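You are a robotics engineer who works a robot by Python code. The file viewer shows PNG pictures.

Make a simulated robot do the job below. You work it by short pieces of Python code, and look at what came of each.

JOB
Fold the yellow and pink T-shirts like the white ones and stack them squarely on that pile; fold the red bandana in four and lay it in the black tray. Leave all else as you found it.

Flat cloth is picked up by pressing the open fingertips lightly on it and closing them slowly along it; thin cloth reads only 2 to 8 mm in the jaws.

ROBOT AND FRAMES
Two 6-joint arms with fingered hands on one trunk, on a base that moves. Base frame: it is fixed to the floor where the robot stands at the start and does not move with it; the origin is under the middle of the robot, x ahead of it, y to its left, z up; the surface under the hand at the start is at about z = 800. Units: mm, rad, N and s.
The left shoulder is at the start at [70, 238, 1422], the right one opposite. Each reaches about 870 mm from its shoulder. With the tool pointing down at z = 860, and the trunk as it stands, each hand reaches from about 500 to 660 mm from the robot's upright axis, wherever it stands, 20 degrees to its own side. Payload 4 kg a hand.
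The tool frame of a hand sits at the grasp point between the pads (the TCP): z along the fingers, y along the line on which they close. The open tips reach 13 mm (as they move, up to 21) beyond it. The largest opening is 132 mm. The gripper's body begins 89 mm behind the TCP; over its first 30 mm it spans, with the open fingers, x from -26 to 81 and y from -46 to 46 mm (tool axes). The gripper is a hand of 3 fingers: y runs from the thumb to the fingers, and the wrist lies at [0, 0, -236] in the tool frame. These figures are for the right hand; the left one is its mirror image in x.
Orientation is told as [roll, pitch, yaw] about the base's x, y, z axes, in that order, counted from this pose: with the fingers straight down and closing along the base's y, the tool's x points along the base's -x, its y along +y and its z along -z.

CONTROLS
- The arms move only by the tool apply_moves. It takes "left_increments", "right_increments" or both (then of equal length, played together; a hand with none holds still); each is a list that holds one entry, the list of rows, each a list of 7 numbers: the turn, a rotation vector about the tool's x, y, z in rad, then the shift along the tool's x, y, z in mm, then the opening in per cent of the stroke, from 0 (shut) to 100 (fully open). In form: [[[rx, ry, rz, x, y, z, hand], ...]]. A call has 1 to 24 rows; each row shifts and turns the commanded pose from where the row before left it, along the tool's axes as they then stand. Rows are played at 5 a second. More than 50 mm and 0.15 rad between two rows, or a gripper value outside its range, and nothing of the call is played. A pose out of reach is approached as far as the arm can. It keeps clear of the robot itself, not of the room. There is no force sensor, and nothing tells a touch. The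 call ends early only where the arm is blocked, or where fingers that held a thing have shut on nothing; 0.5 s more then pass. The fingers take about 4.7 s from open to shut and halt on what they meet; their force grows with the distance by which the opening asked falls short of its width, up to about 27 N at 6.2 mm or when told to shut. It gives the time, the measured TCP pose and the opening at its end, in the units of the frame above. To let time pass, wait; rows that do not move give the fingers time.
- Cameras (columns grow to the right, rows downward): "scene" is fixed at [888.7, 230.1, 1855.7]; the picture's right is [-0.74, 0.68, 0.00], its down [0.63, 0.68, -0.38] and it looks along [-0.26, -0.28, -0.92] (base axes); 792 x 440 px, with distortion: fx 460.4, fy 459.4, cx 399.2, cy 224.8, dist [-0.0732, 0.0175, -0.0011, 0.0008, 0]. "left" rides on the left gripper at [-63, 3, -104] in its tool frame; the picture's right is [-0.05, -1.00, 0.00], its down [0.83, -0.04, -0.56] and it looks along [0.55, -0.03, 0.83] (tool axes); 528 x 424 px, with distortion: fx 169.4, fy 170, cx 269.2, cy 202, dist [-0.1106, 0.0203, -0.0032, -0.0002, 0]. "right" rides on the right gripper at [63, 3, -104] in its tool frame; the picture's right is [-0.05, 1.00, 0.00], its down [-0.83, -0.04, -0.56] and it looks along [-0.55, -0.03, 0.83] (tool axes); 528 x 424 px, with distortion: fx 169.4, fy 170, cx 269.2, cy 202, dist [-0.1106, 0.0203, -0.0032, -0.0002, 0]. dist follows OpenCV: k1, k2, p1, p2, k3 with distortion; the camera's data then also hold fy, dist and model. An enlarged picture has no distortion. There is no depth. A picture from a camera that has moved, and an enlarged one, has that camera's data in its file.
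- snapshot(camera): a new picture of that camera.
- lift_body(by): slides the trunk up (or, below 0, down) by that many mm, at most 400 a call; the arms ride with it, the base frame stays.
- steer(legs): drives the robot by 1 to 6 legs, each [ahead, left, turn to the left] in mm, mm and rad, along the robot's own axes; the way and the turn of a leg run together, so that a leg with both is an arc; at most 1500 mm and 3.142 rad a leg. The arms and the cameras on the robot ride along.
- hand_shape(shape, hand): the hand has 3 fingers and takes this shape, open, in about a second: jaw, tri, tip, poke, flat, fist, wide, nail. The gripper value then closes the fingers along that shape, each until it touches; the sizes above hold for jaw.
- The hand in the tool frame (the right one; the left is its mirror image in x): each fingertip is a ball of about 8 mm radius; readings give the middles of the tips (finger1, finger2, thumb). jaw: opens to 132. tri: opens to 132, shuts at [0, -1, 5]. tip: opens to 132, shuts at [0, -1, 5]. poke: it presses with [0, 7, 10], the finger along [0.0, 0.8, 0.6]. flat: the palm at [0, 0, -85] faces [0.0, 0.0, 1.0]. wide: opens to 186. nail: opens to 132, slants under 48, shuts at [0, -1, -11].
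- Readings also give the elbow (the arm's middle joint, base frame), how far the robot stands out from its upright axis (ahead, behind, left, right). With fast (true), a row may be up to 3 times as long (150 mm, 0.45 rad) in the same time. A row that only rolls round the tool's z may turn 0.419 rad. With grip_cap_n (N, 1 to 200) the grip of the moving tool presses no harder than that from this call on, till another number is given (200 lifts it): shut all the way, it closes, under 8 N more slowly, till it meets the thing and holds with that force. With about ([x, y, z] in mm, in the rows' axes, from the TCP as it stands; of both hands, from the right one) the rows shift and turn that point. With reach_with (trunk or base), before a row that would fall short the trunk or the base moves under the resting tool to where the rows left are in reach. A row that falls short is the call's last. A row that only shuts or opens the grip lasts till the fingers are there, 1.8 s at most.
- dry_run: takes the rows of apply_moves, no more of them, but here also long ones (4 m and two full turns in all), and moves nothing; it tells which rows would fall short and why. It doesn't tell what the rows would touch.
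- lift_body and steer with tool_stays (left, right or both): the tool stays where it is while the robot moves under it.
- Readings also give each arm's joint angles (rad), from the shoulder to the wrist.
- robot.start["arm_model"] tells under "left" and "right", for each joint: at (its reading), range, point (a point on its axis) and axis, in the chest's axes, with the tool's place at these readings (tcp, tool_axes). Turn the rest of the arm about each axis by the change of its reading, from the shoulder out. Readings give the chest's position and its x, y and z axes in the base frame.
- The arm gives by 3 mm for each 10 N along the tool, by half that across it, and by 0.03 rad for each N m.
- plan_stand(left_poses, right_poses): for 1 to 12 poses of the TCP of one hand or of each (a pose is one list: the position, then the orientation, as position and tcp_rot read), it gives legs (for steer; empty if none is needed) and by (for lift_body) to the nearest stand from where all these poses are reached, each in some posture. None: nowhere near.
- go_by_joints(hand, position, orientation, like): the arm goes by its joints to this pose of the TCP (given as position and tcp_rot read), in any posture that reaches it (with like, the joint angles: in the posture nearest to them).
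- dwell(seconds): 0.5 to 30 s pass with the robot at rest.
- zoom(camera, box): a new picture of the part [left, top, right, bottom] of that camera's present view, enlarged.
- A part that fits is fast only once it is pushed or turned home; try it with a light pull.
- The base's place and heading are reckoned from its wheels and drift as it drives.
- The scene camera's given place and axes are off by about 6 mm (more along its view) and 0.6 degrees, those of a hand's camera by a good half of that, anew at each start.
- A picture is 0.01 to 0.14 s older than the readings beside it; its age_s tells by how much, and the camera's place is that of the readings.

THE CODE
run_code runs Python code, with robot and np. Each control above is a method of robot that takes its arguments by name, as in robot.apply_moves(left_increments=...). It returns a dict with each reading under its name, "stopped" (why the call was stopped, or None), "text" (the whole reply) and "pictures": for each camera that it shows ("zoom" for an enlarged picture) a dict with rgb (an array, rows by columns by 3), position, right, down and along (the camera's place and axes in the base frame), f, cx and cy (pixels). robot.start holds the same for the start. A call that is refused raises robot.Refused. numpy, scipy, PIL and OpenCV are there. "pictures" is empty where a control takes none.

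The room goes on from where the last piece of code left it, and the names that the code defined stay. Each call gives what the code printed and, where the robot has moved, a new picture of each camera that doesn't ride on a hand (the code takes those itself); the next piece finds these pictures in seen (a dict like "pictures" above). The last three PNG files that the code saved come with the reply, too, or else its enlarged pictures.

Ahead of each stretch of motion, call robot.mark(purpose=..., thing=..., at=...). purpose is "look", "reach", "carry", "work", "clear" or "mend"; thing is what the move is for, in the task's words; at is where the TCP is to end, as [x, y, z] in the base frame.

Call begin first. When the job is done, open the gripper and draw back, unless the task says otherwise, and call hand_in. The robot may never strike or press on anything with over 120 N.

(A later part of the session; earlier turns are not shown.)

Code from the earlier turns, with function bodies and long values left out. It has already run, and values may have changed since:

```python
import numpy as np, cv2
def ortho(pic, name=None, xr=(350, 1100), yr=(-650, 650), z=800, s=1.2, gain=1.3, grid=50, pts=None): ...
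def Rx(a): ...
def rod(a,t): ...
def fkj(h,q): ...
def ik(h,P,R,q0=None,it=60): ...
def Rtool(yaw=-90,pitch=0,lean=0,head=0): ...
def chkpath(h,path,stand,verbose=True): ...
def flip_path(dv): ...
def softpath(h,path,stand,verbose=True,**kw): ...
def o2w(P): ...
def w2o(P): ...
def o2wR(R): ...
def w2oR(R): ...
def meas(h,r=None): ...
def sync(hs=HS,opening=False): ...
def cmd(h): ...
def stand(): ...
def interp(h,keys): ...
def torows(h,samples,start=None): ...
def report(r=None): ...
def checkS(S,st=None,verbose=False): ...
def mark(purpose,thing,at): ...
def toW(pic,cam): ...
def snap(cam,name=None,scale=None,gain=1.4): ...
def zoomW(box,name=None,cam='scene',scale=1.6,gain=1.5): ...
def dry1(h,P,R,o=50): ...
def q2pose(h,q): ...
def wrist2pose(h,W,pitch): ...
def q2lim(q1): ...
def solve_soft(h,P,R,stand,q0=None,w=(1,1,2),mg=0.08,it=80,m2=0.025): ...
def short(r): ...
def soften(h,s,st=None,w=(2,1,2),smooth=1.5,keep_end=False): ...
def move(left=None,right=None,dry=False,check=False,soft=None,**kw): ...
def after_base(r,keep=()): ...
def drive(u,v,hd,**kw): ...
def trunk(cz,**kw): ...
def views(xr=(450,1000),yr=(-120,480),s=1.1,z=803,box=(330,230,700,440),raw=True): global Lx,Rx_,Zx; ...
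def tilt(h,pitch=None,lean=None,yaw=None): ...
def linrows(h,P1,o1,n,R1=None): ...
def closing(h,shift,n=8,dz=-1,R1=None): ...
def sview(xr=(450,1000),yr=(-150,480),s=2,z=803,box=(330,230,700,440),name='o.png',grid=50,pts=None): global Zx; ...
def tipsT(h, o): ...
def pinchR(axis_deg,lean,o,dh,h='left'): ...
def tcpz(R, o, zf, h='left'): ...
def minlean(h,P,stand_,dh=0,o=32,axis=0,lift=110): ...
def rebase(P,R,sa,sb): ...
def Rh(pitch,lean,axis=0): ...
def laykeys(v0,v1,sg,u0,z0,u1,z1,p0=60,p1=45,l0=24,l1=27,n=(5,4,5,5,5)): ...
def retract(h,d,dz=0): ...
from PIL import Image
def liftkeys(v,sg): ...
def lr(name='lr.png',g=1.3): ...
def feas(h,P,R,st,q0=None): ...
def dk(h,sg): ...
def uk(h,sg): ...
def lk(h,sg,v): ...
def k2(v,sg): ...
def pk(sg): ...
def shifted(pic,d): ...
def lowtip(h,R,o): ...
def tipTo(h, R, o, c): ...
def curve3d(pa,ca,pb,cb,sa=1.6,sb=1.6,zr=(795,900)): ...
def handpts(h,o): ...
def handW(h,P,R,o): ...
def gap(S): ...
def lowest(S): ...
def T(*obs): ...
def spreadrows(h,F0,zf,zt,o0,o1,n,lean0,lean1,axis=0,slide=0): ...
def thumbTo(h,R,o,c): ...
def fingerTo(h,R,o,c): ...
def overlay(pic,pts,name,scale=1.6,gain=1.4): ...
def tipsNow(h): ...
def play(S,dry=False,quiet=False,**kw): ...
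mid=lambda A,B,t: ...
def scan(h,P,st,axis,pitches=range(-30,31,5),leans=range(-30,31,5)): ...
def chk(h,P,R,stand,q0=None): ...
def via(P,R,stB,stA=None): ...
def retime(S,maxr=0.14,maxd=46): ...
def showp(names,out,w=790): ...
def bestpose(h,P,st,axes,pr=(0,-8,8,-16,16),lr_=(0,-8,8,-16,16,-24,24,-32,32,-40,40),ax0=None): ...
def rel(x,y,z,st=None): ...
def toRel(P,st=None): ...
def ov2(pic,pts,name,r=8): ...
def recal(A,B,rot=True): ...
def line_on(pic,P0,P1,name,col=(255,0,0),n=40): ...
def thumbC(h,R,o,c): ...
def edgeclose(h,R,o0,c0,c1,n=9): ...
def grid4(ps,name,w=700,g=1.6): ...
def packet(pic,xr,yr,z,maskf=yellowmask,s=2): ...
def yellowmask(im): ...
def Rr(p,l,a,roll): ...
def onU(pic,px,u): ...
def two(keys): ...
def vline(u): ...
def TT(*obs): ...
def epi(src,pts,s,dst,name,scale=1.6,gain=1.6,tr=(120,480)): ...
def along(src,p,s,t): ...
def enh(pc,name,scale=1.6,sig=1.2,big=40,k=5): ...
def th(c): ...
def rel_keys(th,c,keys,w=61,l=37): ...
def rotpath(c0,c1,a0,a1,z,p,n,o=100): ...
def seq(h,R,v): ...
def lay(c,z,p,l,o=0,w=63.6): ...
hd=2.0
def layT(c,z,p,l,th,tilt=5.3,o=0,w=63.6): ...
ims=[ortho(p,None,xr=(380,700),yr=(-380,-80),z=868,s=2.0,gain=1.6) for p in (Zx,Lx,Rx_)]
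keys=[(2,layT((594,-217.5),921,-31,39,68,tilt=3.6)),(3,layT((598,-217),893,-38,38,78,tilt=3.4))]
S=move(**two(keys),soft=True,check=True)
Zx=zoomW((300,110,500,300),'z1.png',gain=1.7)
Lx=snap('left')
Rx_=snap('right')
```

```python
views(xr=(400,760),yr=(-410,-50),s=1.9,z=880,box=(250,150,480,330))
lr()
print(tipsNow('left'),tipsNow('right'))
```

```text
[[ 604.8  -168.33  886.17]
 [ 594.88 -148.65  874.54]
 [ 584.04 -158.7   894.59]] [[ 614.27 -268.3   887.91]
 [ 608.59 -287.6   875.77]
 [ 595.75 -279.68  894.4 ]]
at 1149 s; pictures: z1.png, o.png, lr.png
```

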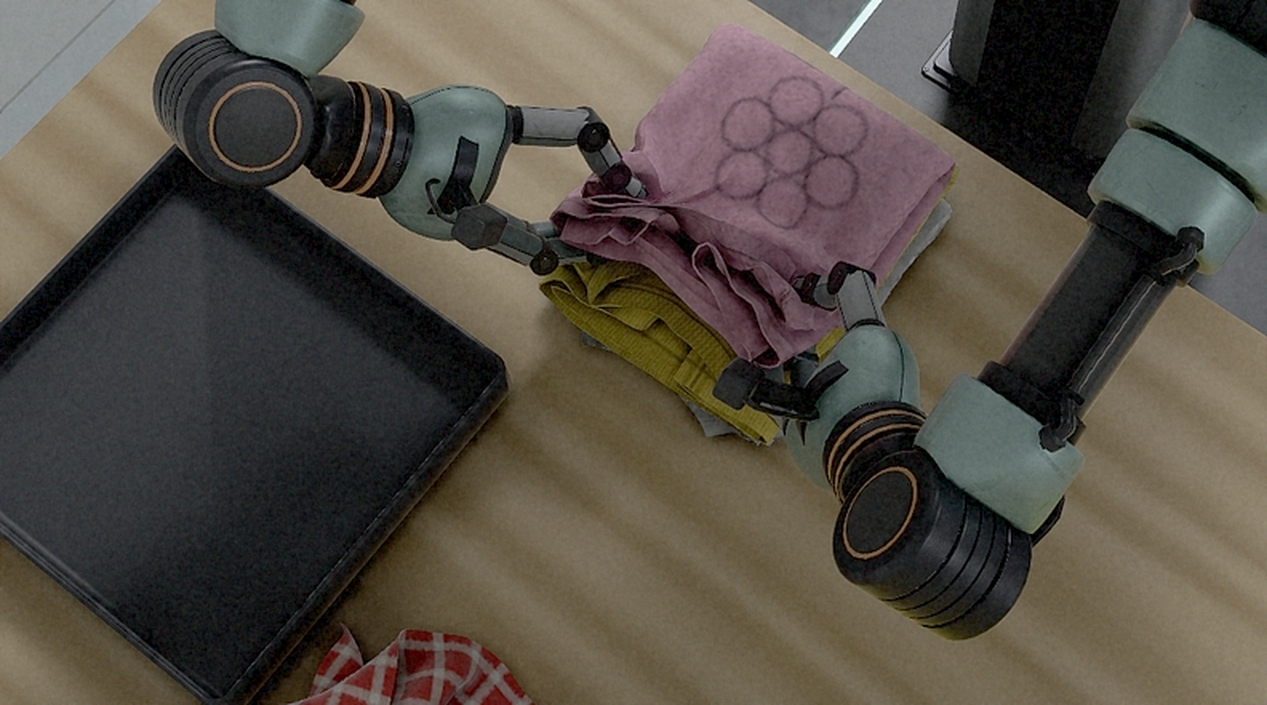

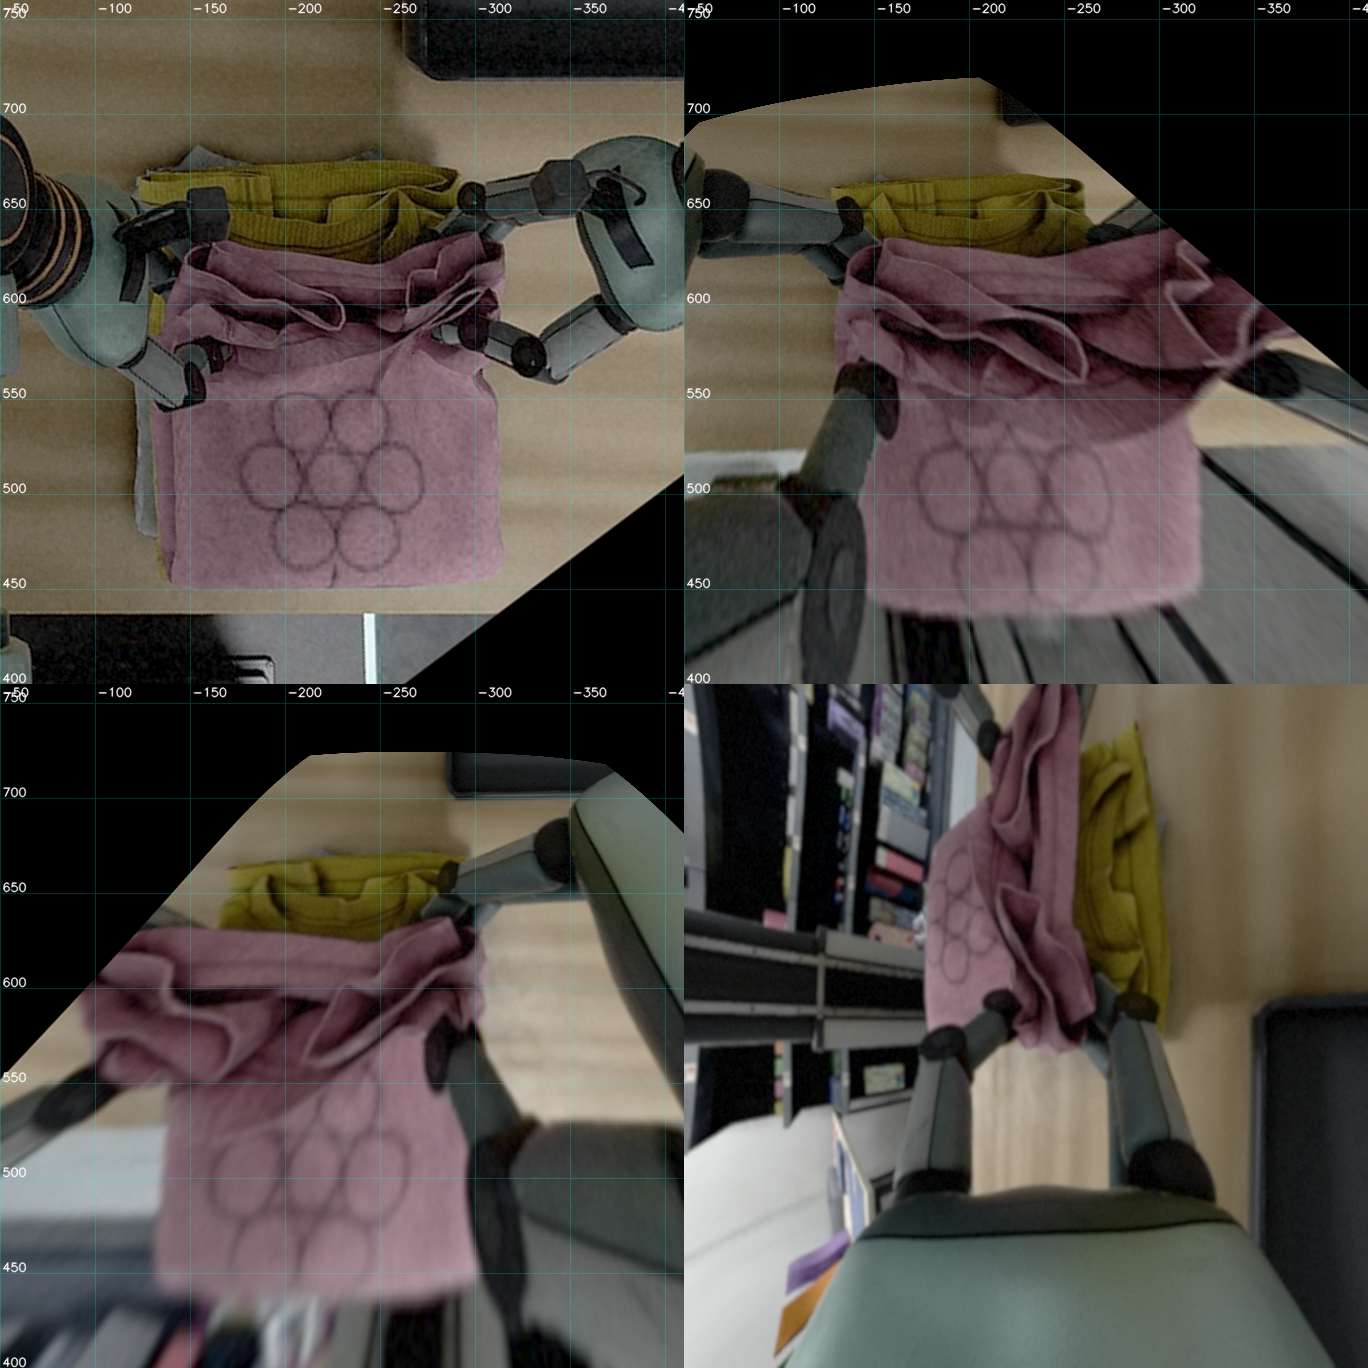

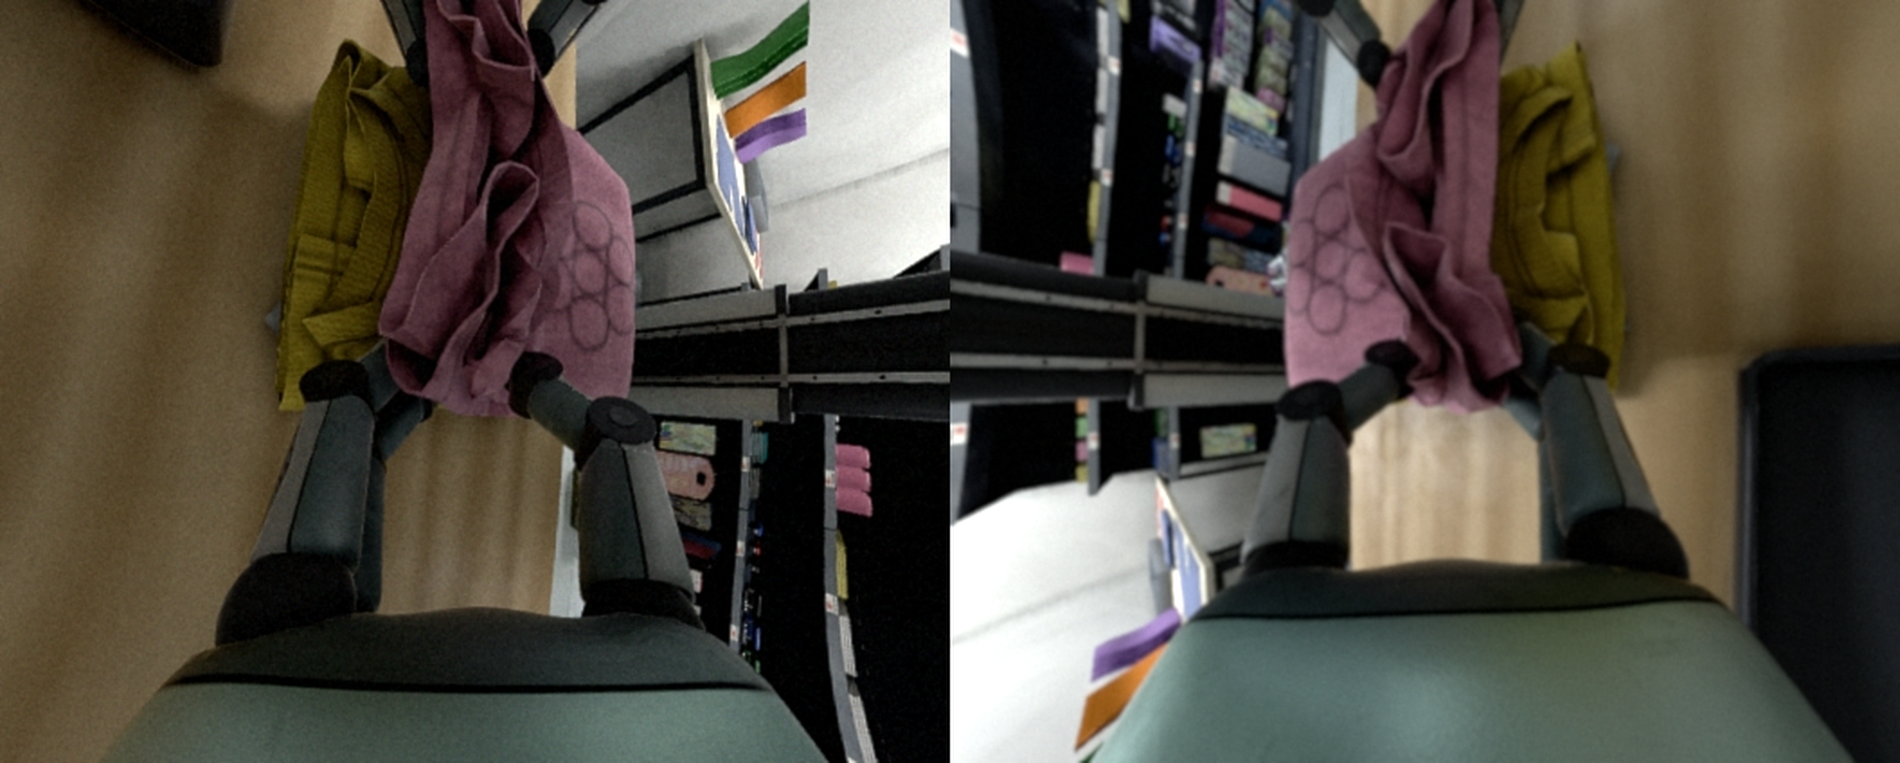

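```python
def relk(h,keys,l=38):
    s=1 if h=='left' else -1
    t0=tipsNow(h)[2]; e=np.array([np.cos(np.radians(hd)),np.sin(np.radians(hd))]); f=np.array([-e[1],e[0]])
    k=[]
    for n,du,dv,z,p,o in keys:
        R=Rh(p,-s*l,hd); xy=t0[:2]+du*e+s*dv*f
        k.append((n,thumbC(h,R,o,(xy[0],xy[1],z)),R,o/1.32))
    return k
KL=relk('left',[(7,2,0,894,-14,32),(5,34,-2,889,4,36),(4,66,-2,889,8,36),(4,88,25,925,8,36)])
KR=relk('right',[(7,0,0,894,-14,32),(5,28,-2,889,4,36),(4,58,-2,889,8,36),(4,80,25,925,8,36)])
S=move(left=KL,right=KR,soft=True,check=True)
print(gap(S),lowest(S))
for h in S:
    for i,(P,R,o) in enumerate(S[h]):
        if i%2==0: print(h,i,np.round(P+tipsT(h,o*1.32)@R.T).tolist())
play(S,dry=True)
```

```text
left rows 20 max step 16.0 0.074 max dq 0.08 margin (np.float64(0.11), 15, [0.29, -0.05, 0.0, 1.24, 0.62, -1.42, -0.1])
right rows 20 max step 16.0 0.074 max dq 0.11 margin (np.float64(0.07), 13, [0.25, -0.09, 0.0, 1.29, 0.58, -1.44, -0.07])
[86, 86, 86, 85, 85, 85, 85, 84, 83, 82, 81, 81, 80, 80, 80, 81, 89, 106, 124, 135] {'left': [868, 867, 866, 866, 865, 865, 866, 868, 870, 872, 875, 876, 877, 878, 879, 880, 886, 897, 909, 916], 'right': [870, 869, 867, 866, 866, 865, 866, 868, 870, 872, 875, 876, 877, 878, 879, 880, 886, 897, 909, 916]}
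left 0 [[595.0, -148.0, 877.0], [605.0, -166.0, 889.0], [583.0, -157.0, 896.0]]
left 2 [[605.0, -148.0, 874.0], [613.0, -166.0, 887.0], [583.0, -157.0, 897.0]]
left 4 [[617.0, -148.0, 873.0], [623.0, -167.0, 887.0], [584.0, -158.0, 896.0]]
left 6 [[631.0, -149.0, 874.0], [635.0, -167.0, 888.0], [586.0, -159.0, 894.0]]
left 8 [[645.0, -149.0, 878.0], [647.0, -168.0, 892.0], [596.0, -159.0, 891.0]]
left 10 [[663.0, -149.0, 882.0], [663.0, -168.0, 897.0], [611.0, -159.0, 889.0]]
left 12 [[679.0, -149.0, 885.0], [678.0, -168.0, 900.0], [626.0, -159.0, 889.0]]
left 14 [[696.0, -148.0, 887.0], [695.0, -167.0, 902.0], [643.0, -159.0, 888.0]]
left 16 [[710.0, -144.0, 893.0], [708.0, -163.0, 908.0], [657.0, -154.0, 895.0]]
left 18 [[721.0, -126.0, 917.0], [720.0, -145.0, 932.0], [668.0, -136.0, 918.0]]
right 0 [[615.0, -267.0, 890.0], [607.0, -287.0, 878.0], [594.0, -279.0, 898.0]]
right 2 [[623.0, -267.0, 888.0], [617.0, -287.0, 875.0], [594.0, -279.0, 898.0]]
right 4 [[633.0, -267.0, 887.0], [628.0, -287.0, 873.0], [594.0, -280.0, 896.0]]
right 6 [[644.0, -268.0, 888.0], [641.0, -287.0, 874.0], [596.0, -280.0, 894.0]]
right 8 [[655.0, -267.0, 892.0], [654.0, -286.0, 878.0], [605.0, -279.0, 891.0]]
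right 10 [[669.0, -265.0, 897.0], [670.0, -284.0, 882.0], [617.0, -277.0, 889.0]]
right 12 [[683.0, -264.0, 900.0], [685.0, -283.0, 885.0], [631.0, -276.0, 889.0]]
right 14 [[698.0, -264.0, 902.0], [700.0, -282.0, 887.0], [647.0, -276.0, 888.0]]
right 16 [[712.0, -267.0, 908.0], [714.0, -286.0, 893.0], [661.0, -279.0, 895.0]]
right 18 [[724.0, -284.0, 932.0], [727.0, -303.0, 917.0], [673.0, -297.0, 918.0]]
DRY: ['every row is in reach']
at 1149 s; pictures: scene
```

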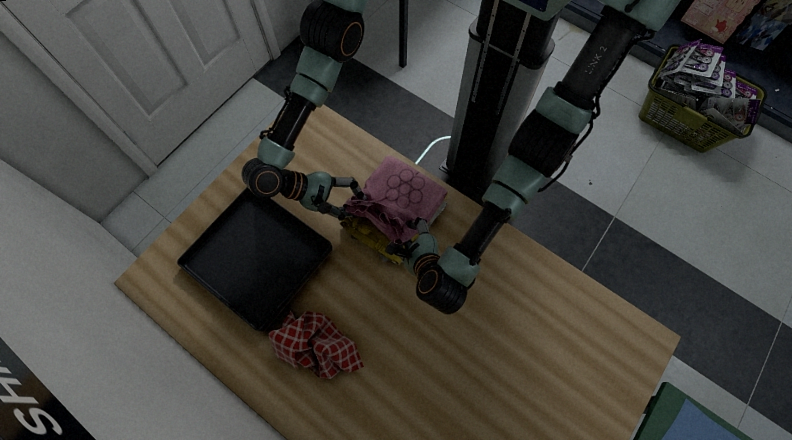

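```python
KL=relk('left',[(7,2,0,896,-14,32),(5,32,-2,890,4,36)])
KR=relk('right',[(7,0,0,896,-14,32),(5,24,-2,890,4,36)])
mark('clear','pink T-shirt',KL[-1][1])
move(left=KL,right=KR,soft=True)
views(xr=(400,760),yr=(-410,-50),s=1.9,z=875,box=(250,150,480,330))
lr()
print(tipsNow('left'),tipsNow('right'))
```

```text
left rows 12 max step 8.1 0.077 max dq 0.09 margin (np.float64(0.11), 11, [0.22, -0.05, 0.0, 1.34, 0.61, -1.5, -0.04])
right rows 12 max step 6.5 0.077 max dq 0.11 margin (np.float64(0.07), 11, [0.21, -0.09, 0.0, 1.33, 0.57, -1.49, -0.04])
l [ 642.6 -157.9  894.3] err [ 0.2 -1.5 -0.4] rot [ 0.01  0.   -0.  ] open 35.4 tips [[-12.4, 25.8, 4.7], [11.9, 26.1, 5.2], [0.3, -26.9, 4.6]]
r [ 647.5 -279.3  892.8] err [ 1.3 -1.1 -1.9] rot [0.01 0.   0.  ] open 35.1 tips [[11.7, 26.0, 5.9], [-12.4, 25.8, 4.9], [0.0, -27.2, 4.7]]
stand [ 149.6 -243.2    2.1 1420.2] t 1152.0 stopped None
[[ 668.48 -169.77  899.91]
 [ 669.21 -150.81  884.71]
 [ 616.13 -161.31  888.65]] [[ 672.79 -265.53  897.17]
 [ 674.23 -285.02  883.03]
 [ 620.51 -277.28  887.29]]
at 1152 s; pictures: scene, z1.png, o.png, lr.png
```

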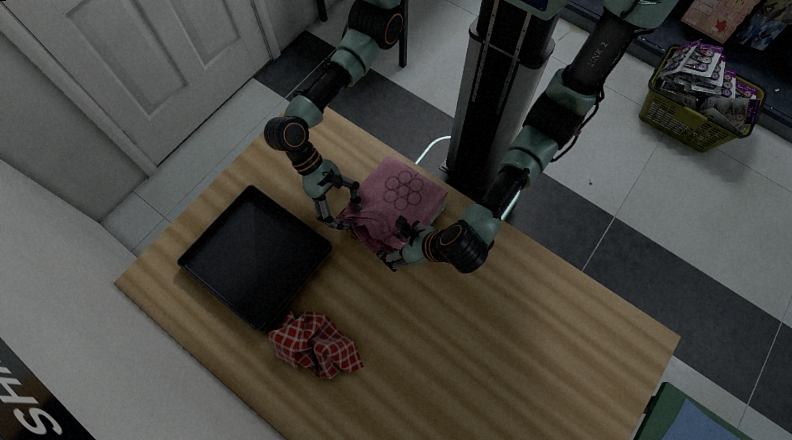

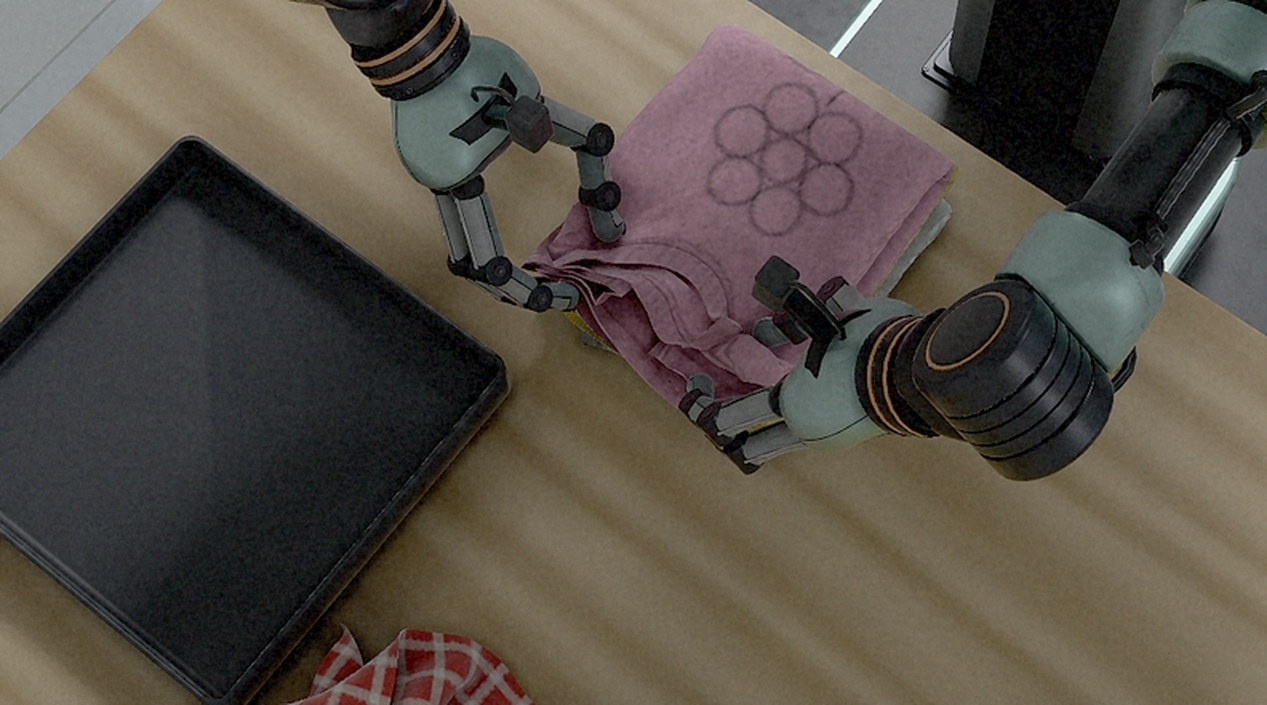

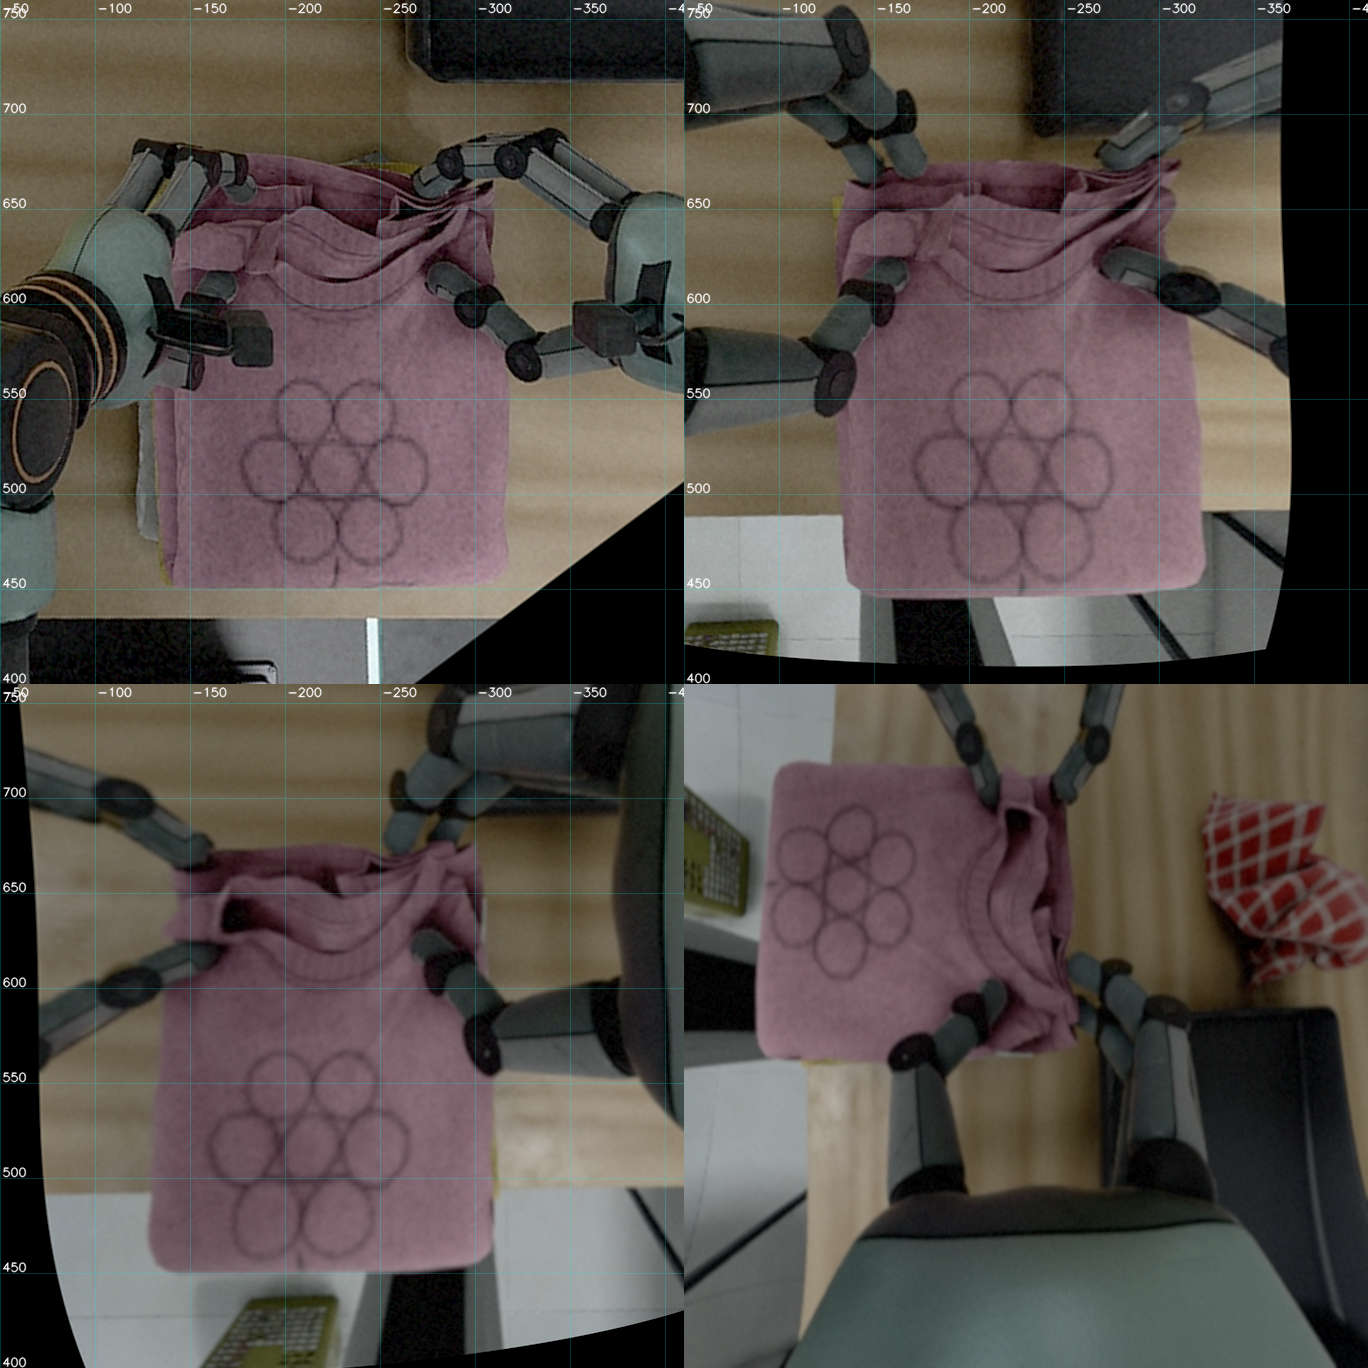

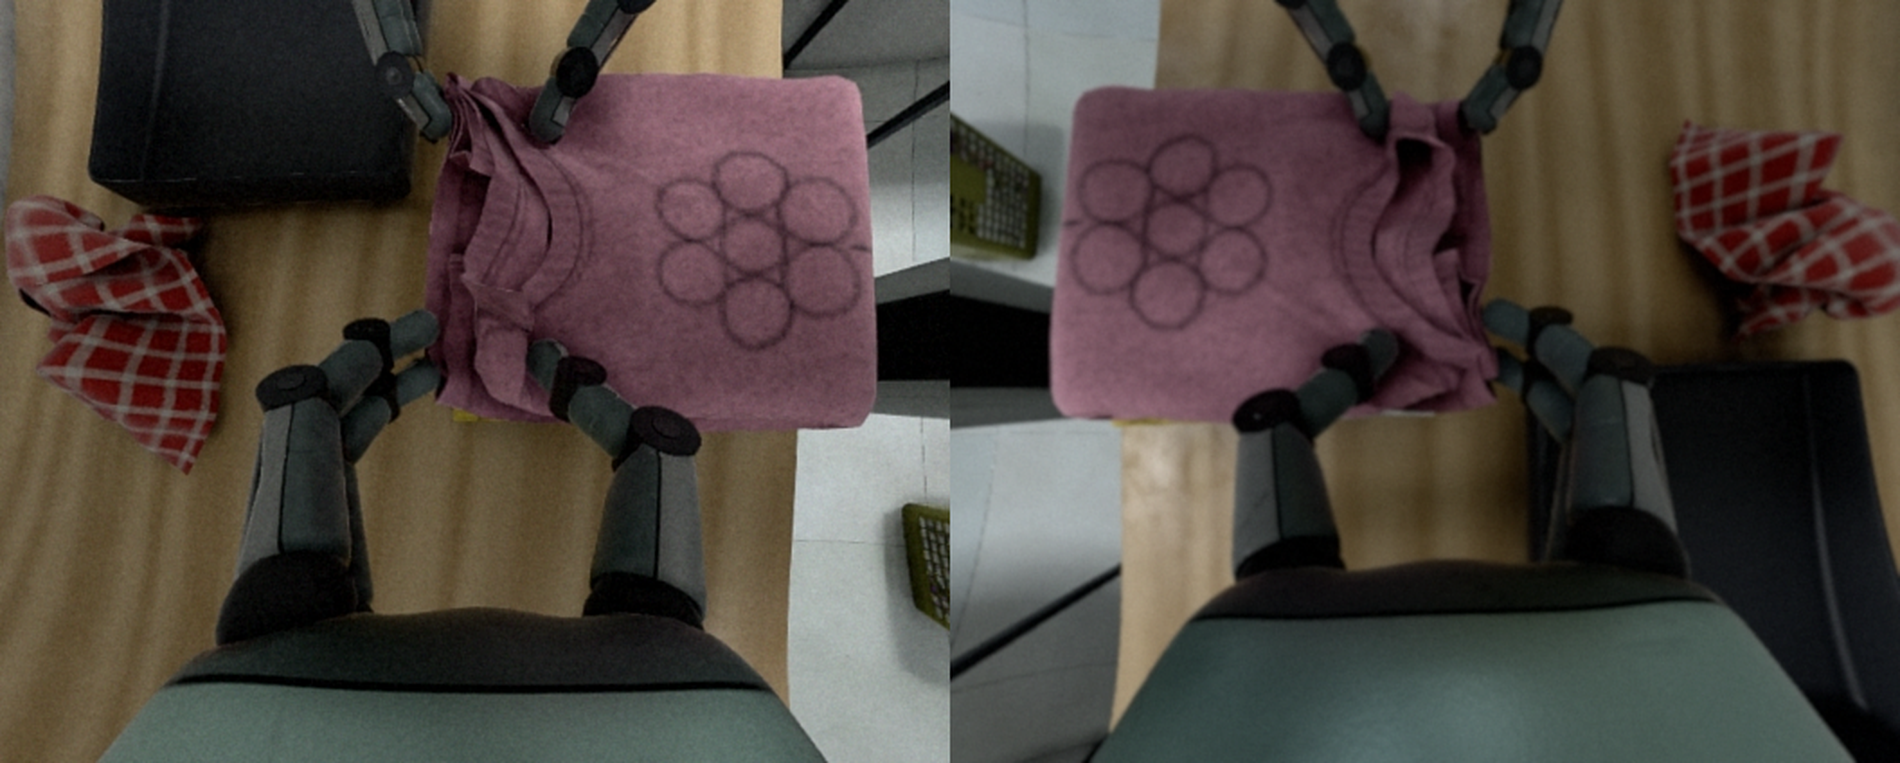

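```python
a=zoomW((215,150,345,260),'a.png',cam='left',scale=1.2,gain=1.6)
b=zoomW((200,30,330,140),'b.png',cam='right',scale=1.2,gain=1.6)
c=zoomW((335,190,425,270),'c.png',cam='scene',scale=1.3,gain=1.8)
print(a['rgb'].shape,b['rgb'].shape,c['rgb'].shape)
```

```text
(425, 528, 3) (425, 528, 3) (441, 792, 3)
at 1152 s; pictures: a.png, b.png, c.png
```

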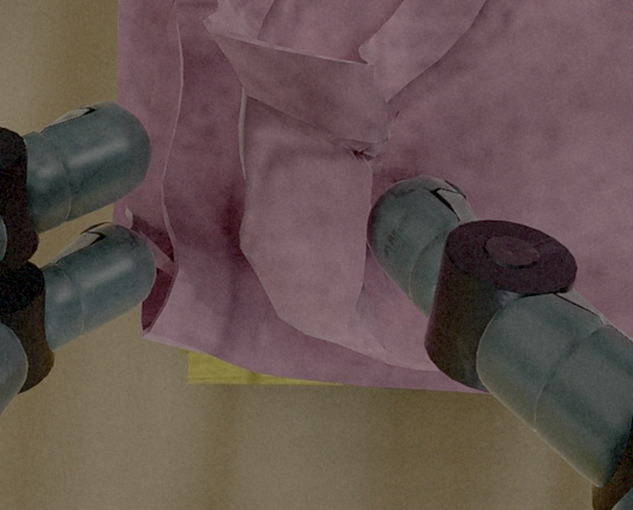

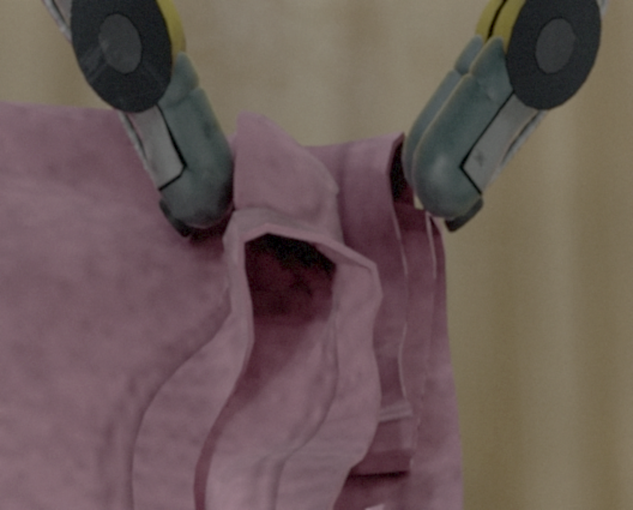

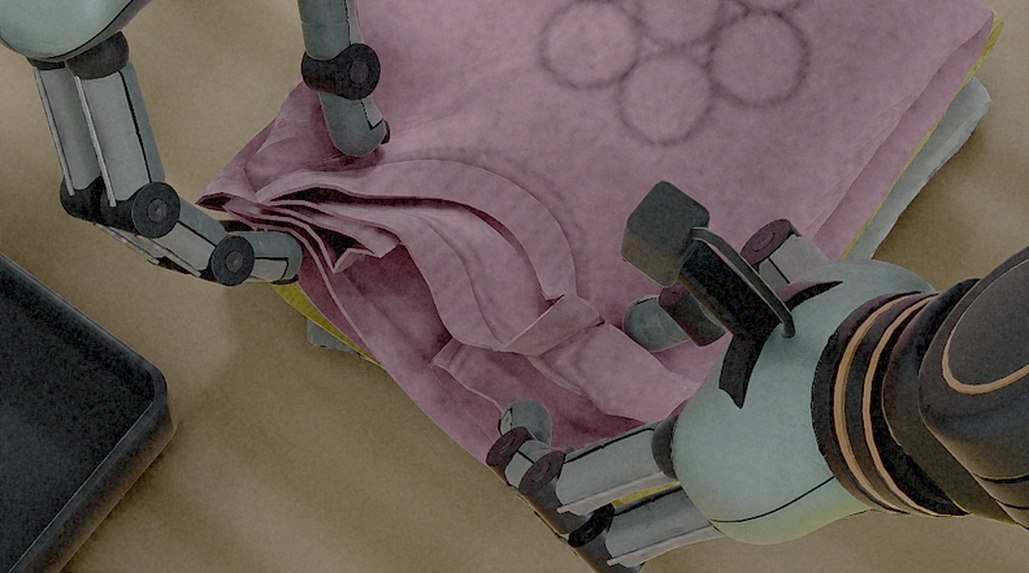

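```python
KL=relk('left',[(5,36,-1,887,8,36),(4,56,18,925,8,36)])
KR=relk('right',[(5,33,0,888,8,36),(4,52,18,925,8,36)])
mark('clear','pink T-shirt',KL[-1][1])
move(left=KL,right=KR,soft=True)
views(xr=(400,760),yr=(-410,-50),s=1.9,z=875,box=(250,150,480,330))
lr()
print(tipsNow('left'),tipsNow('right'))
```

```text
left rows 9 max step 15.3 0.019 max dq 0.03 margin (np.float64(0.1), 0, [0.23, -0.06, 0.0, 1.32, 0.61, -1.48, -0.05])
right rows 9 max step 14.7 0.019 max dq 0.03 margin (np.float64(0.07), 1, [0.23, -0.09, 0.0, 1.31, 0.58, -1.46, -0.06])
l [ 698.4 -139.2  931.4] err [ 1.  -1.  -0.1] rot [ 0. -0. -0.] open 35.6 tips [[-12.4, 25.8, 4.7], [11.9, 26.1, 5.2], [0.3, -26.9, 4.6]]
r [ 700.2 -296.4  930.1] err [ 0.9 -1.6 -1.4] rot [0.   0.01 0.  ] open 35.1 tips [[11.7, 26.0, 5.9], [-12.4, 25.8, 4.9], [0.0, -27.2, 4.7]]
stand [ 149.6 -243.2    2.1 1420.2] t 1154.3 stopped None
[[ 723.78 -151.07  938.89]
 [ 725.62 -132.12  923.78]
 [ 672.39 -142.62  923.84]] [[ 725.11 -282.67  936.16]
 [ 727.49 -302.18  922.17]
 [ 673.62 -294.43  922.77]]
at 1154 s; pictures: scene, z1.png, o.png, lr.png
```

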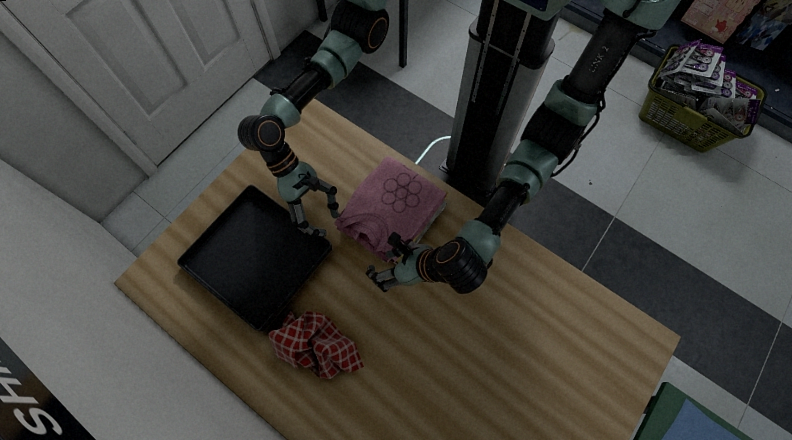

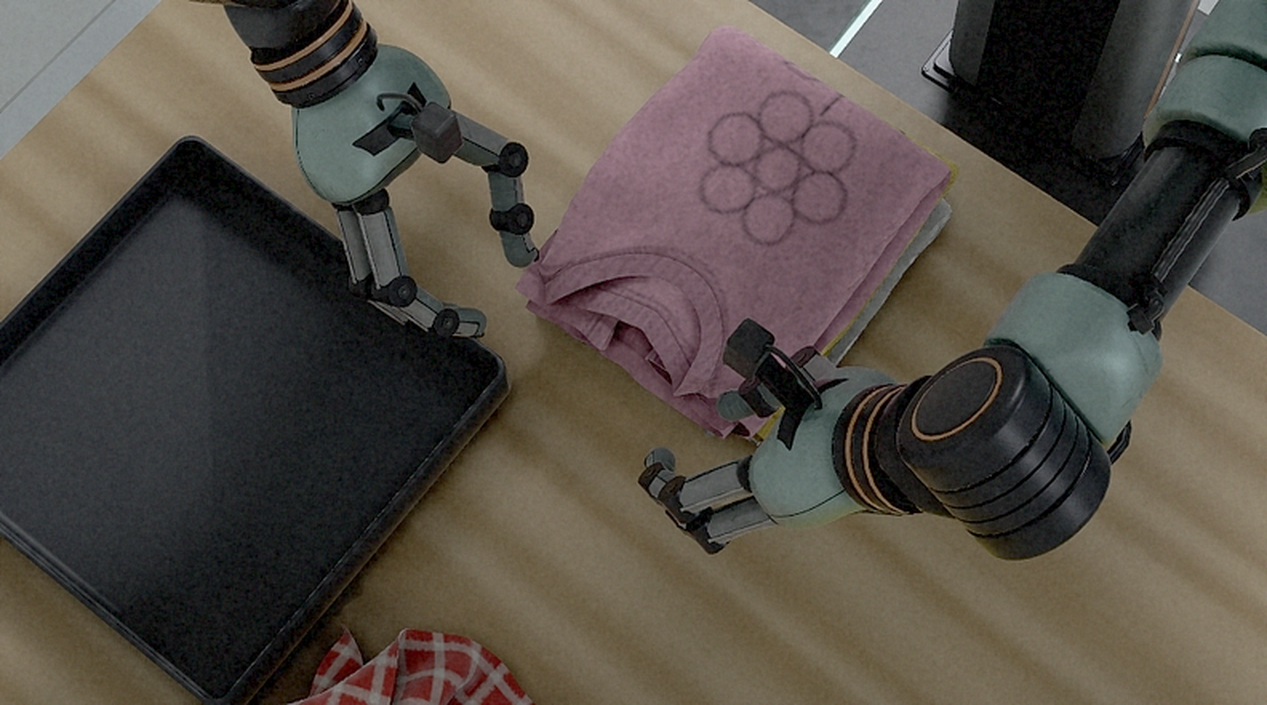

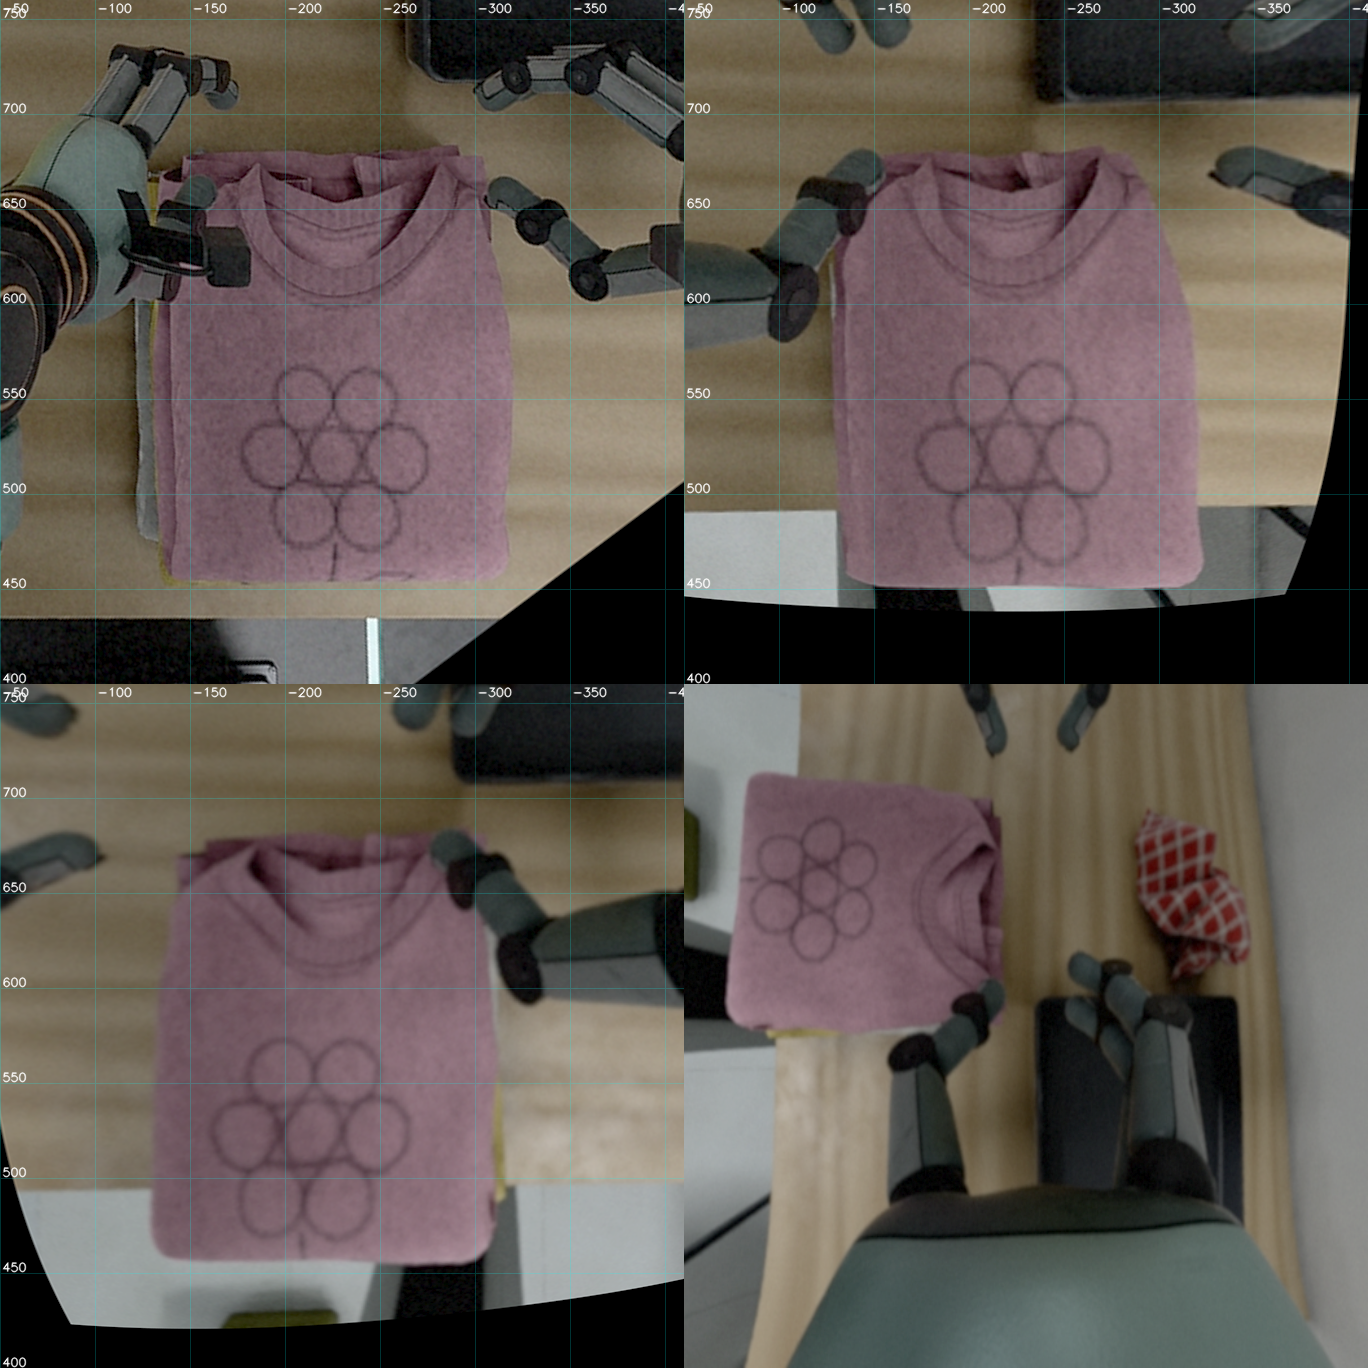

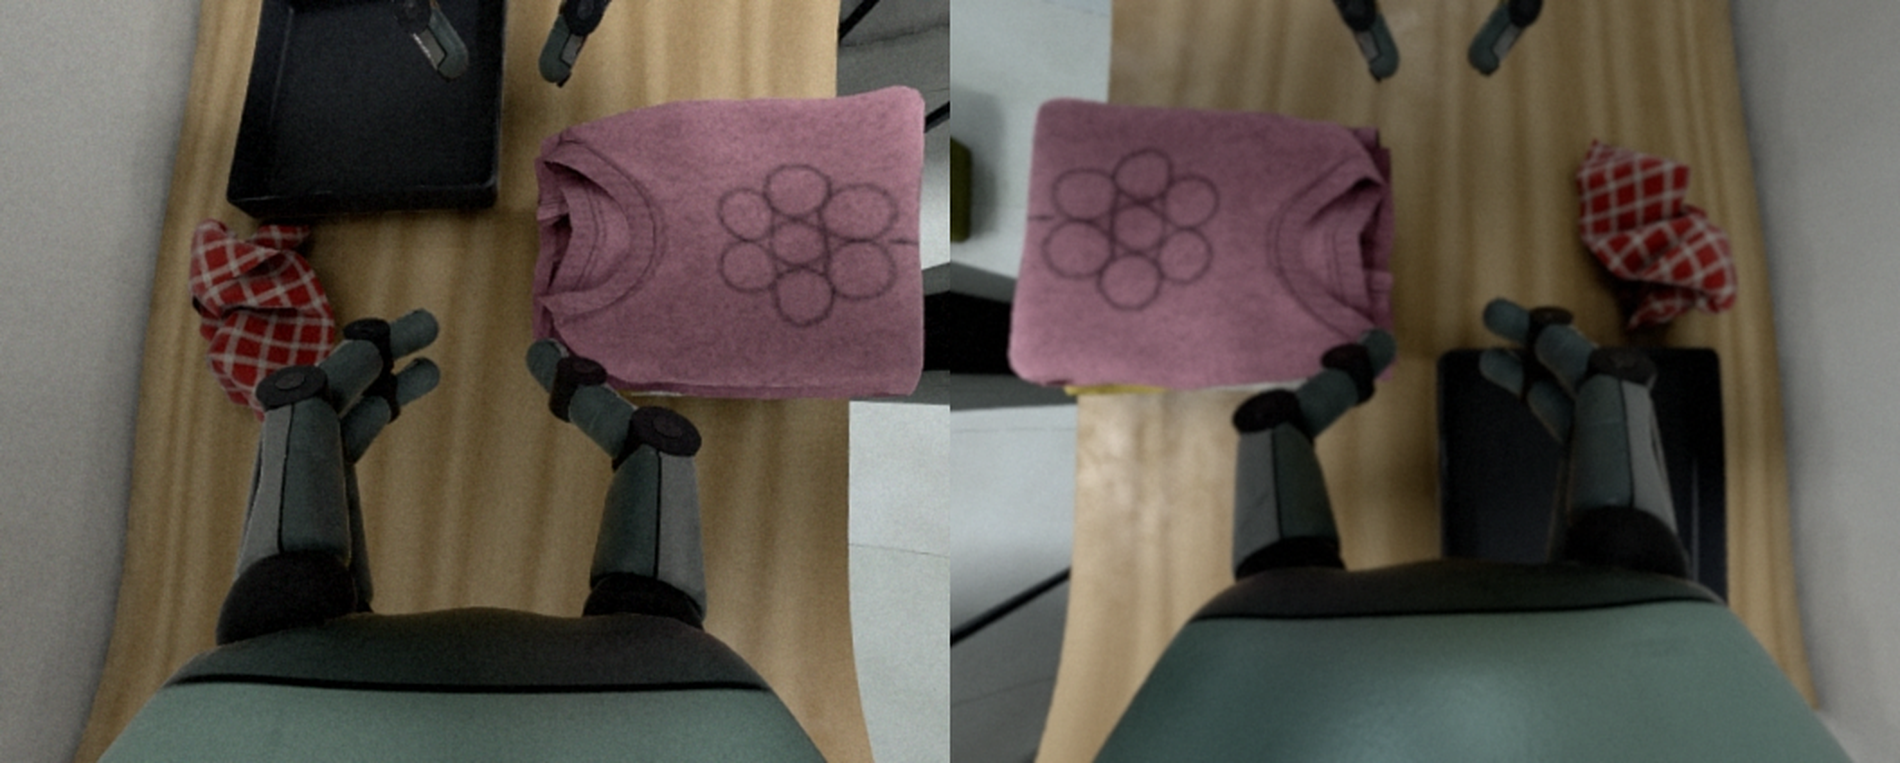

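```python
Bs=zoomW((250,295,385,390),'a.png',cam='scene',scale=1.8,gain=1.8)
Bl=zoomW((85,110,205,240),'b.png',cam='left',scale=1.8,gain=1.6)
Br=zoomW((330,70,450,190),'c.png',cam='right',scale=1.8,gain=1.6)
```

```text
at 1154 s; pictures: a.png, b.png, c.png
```

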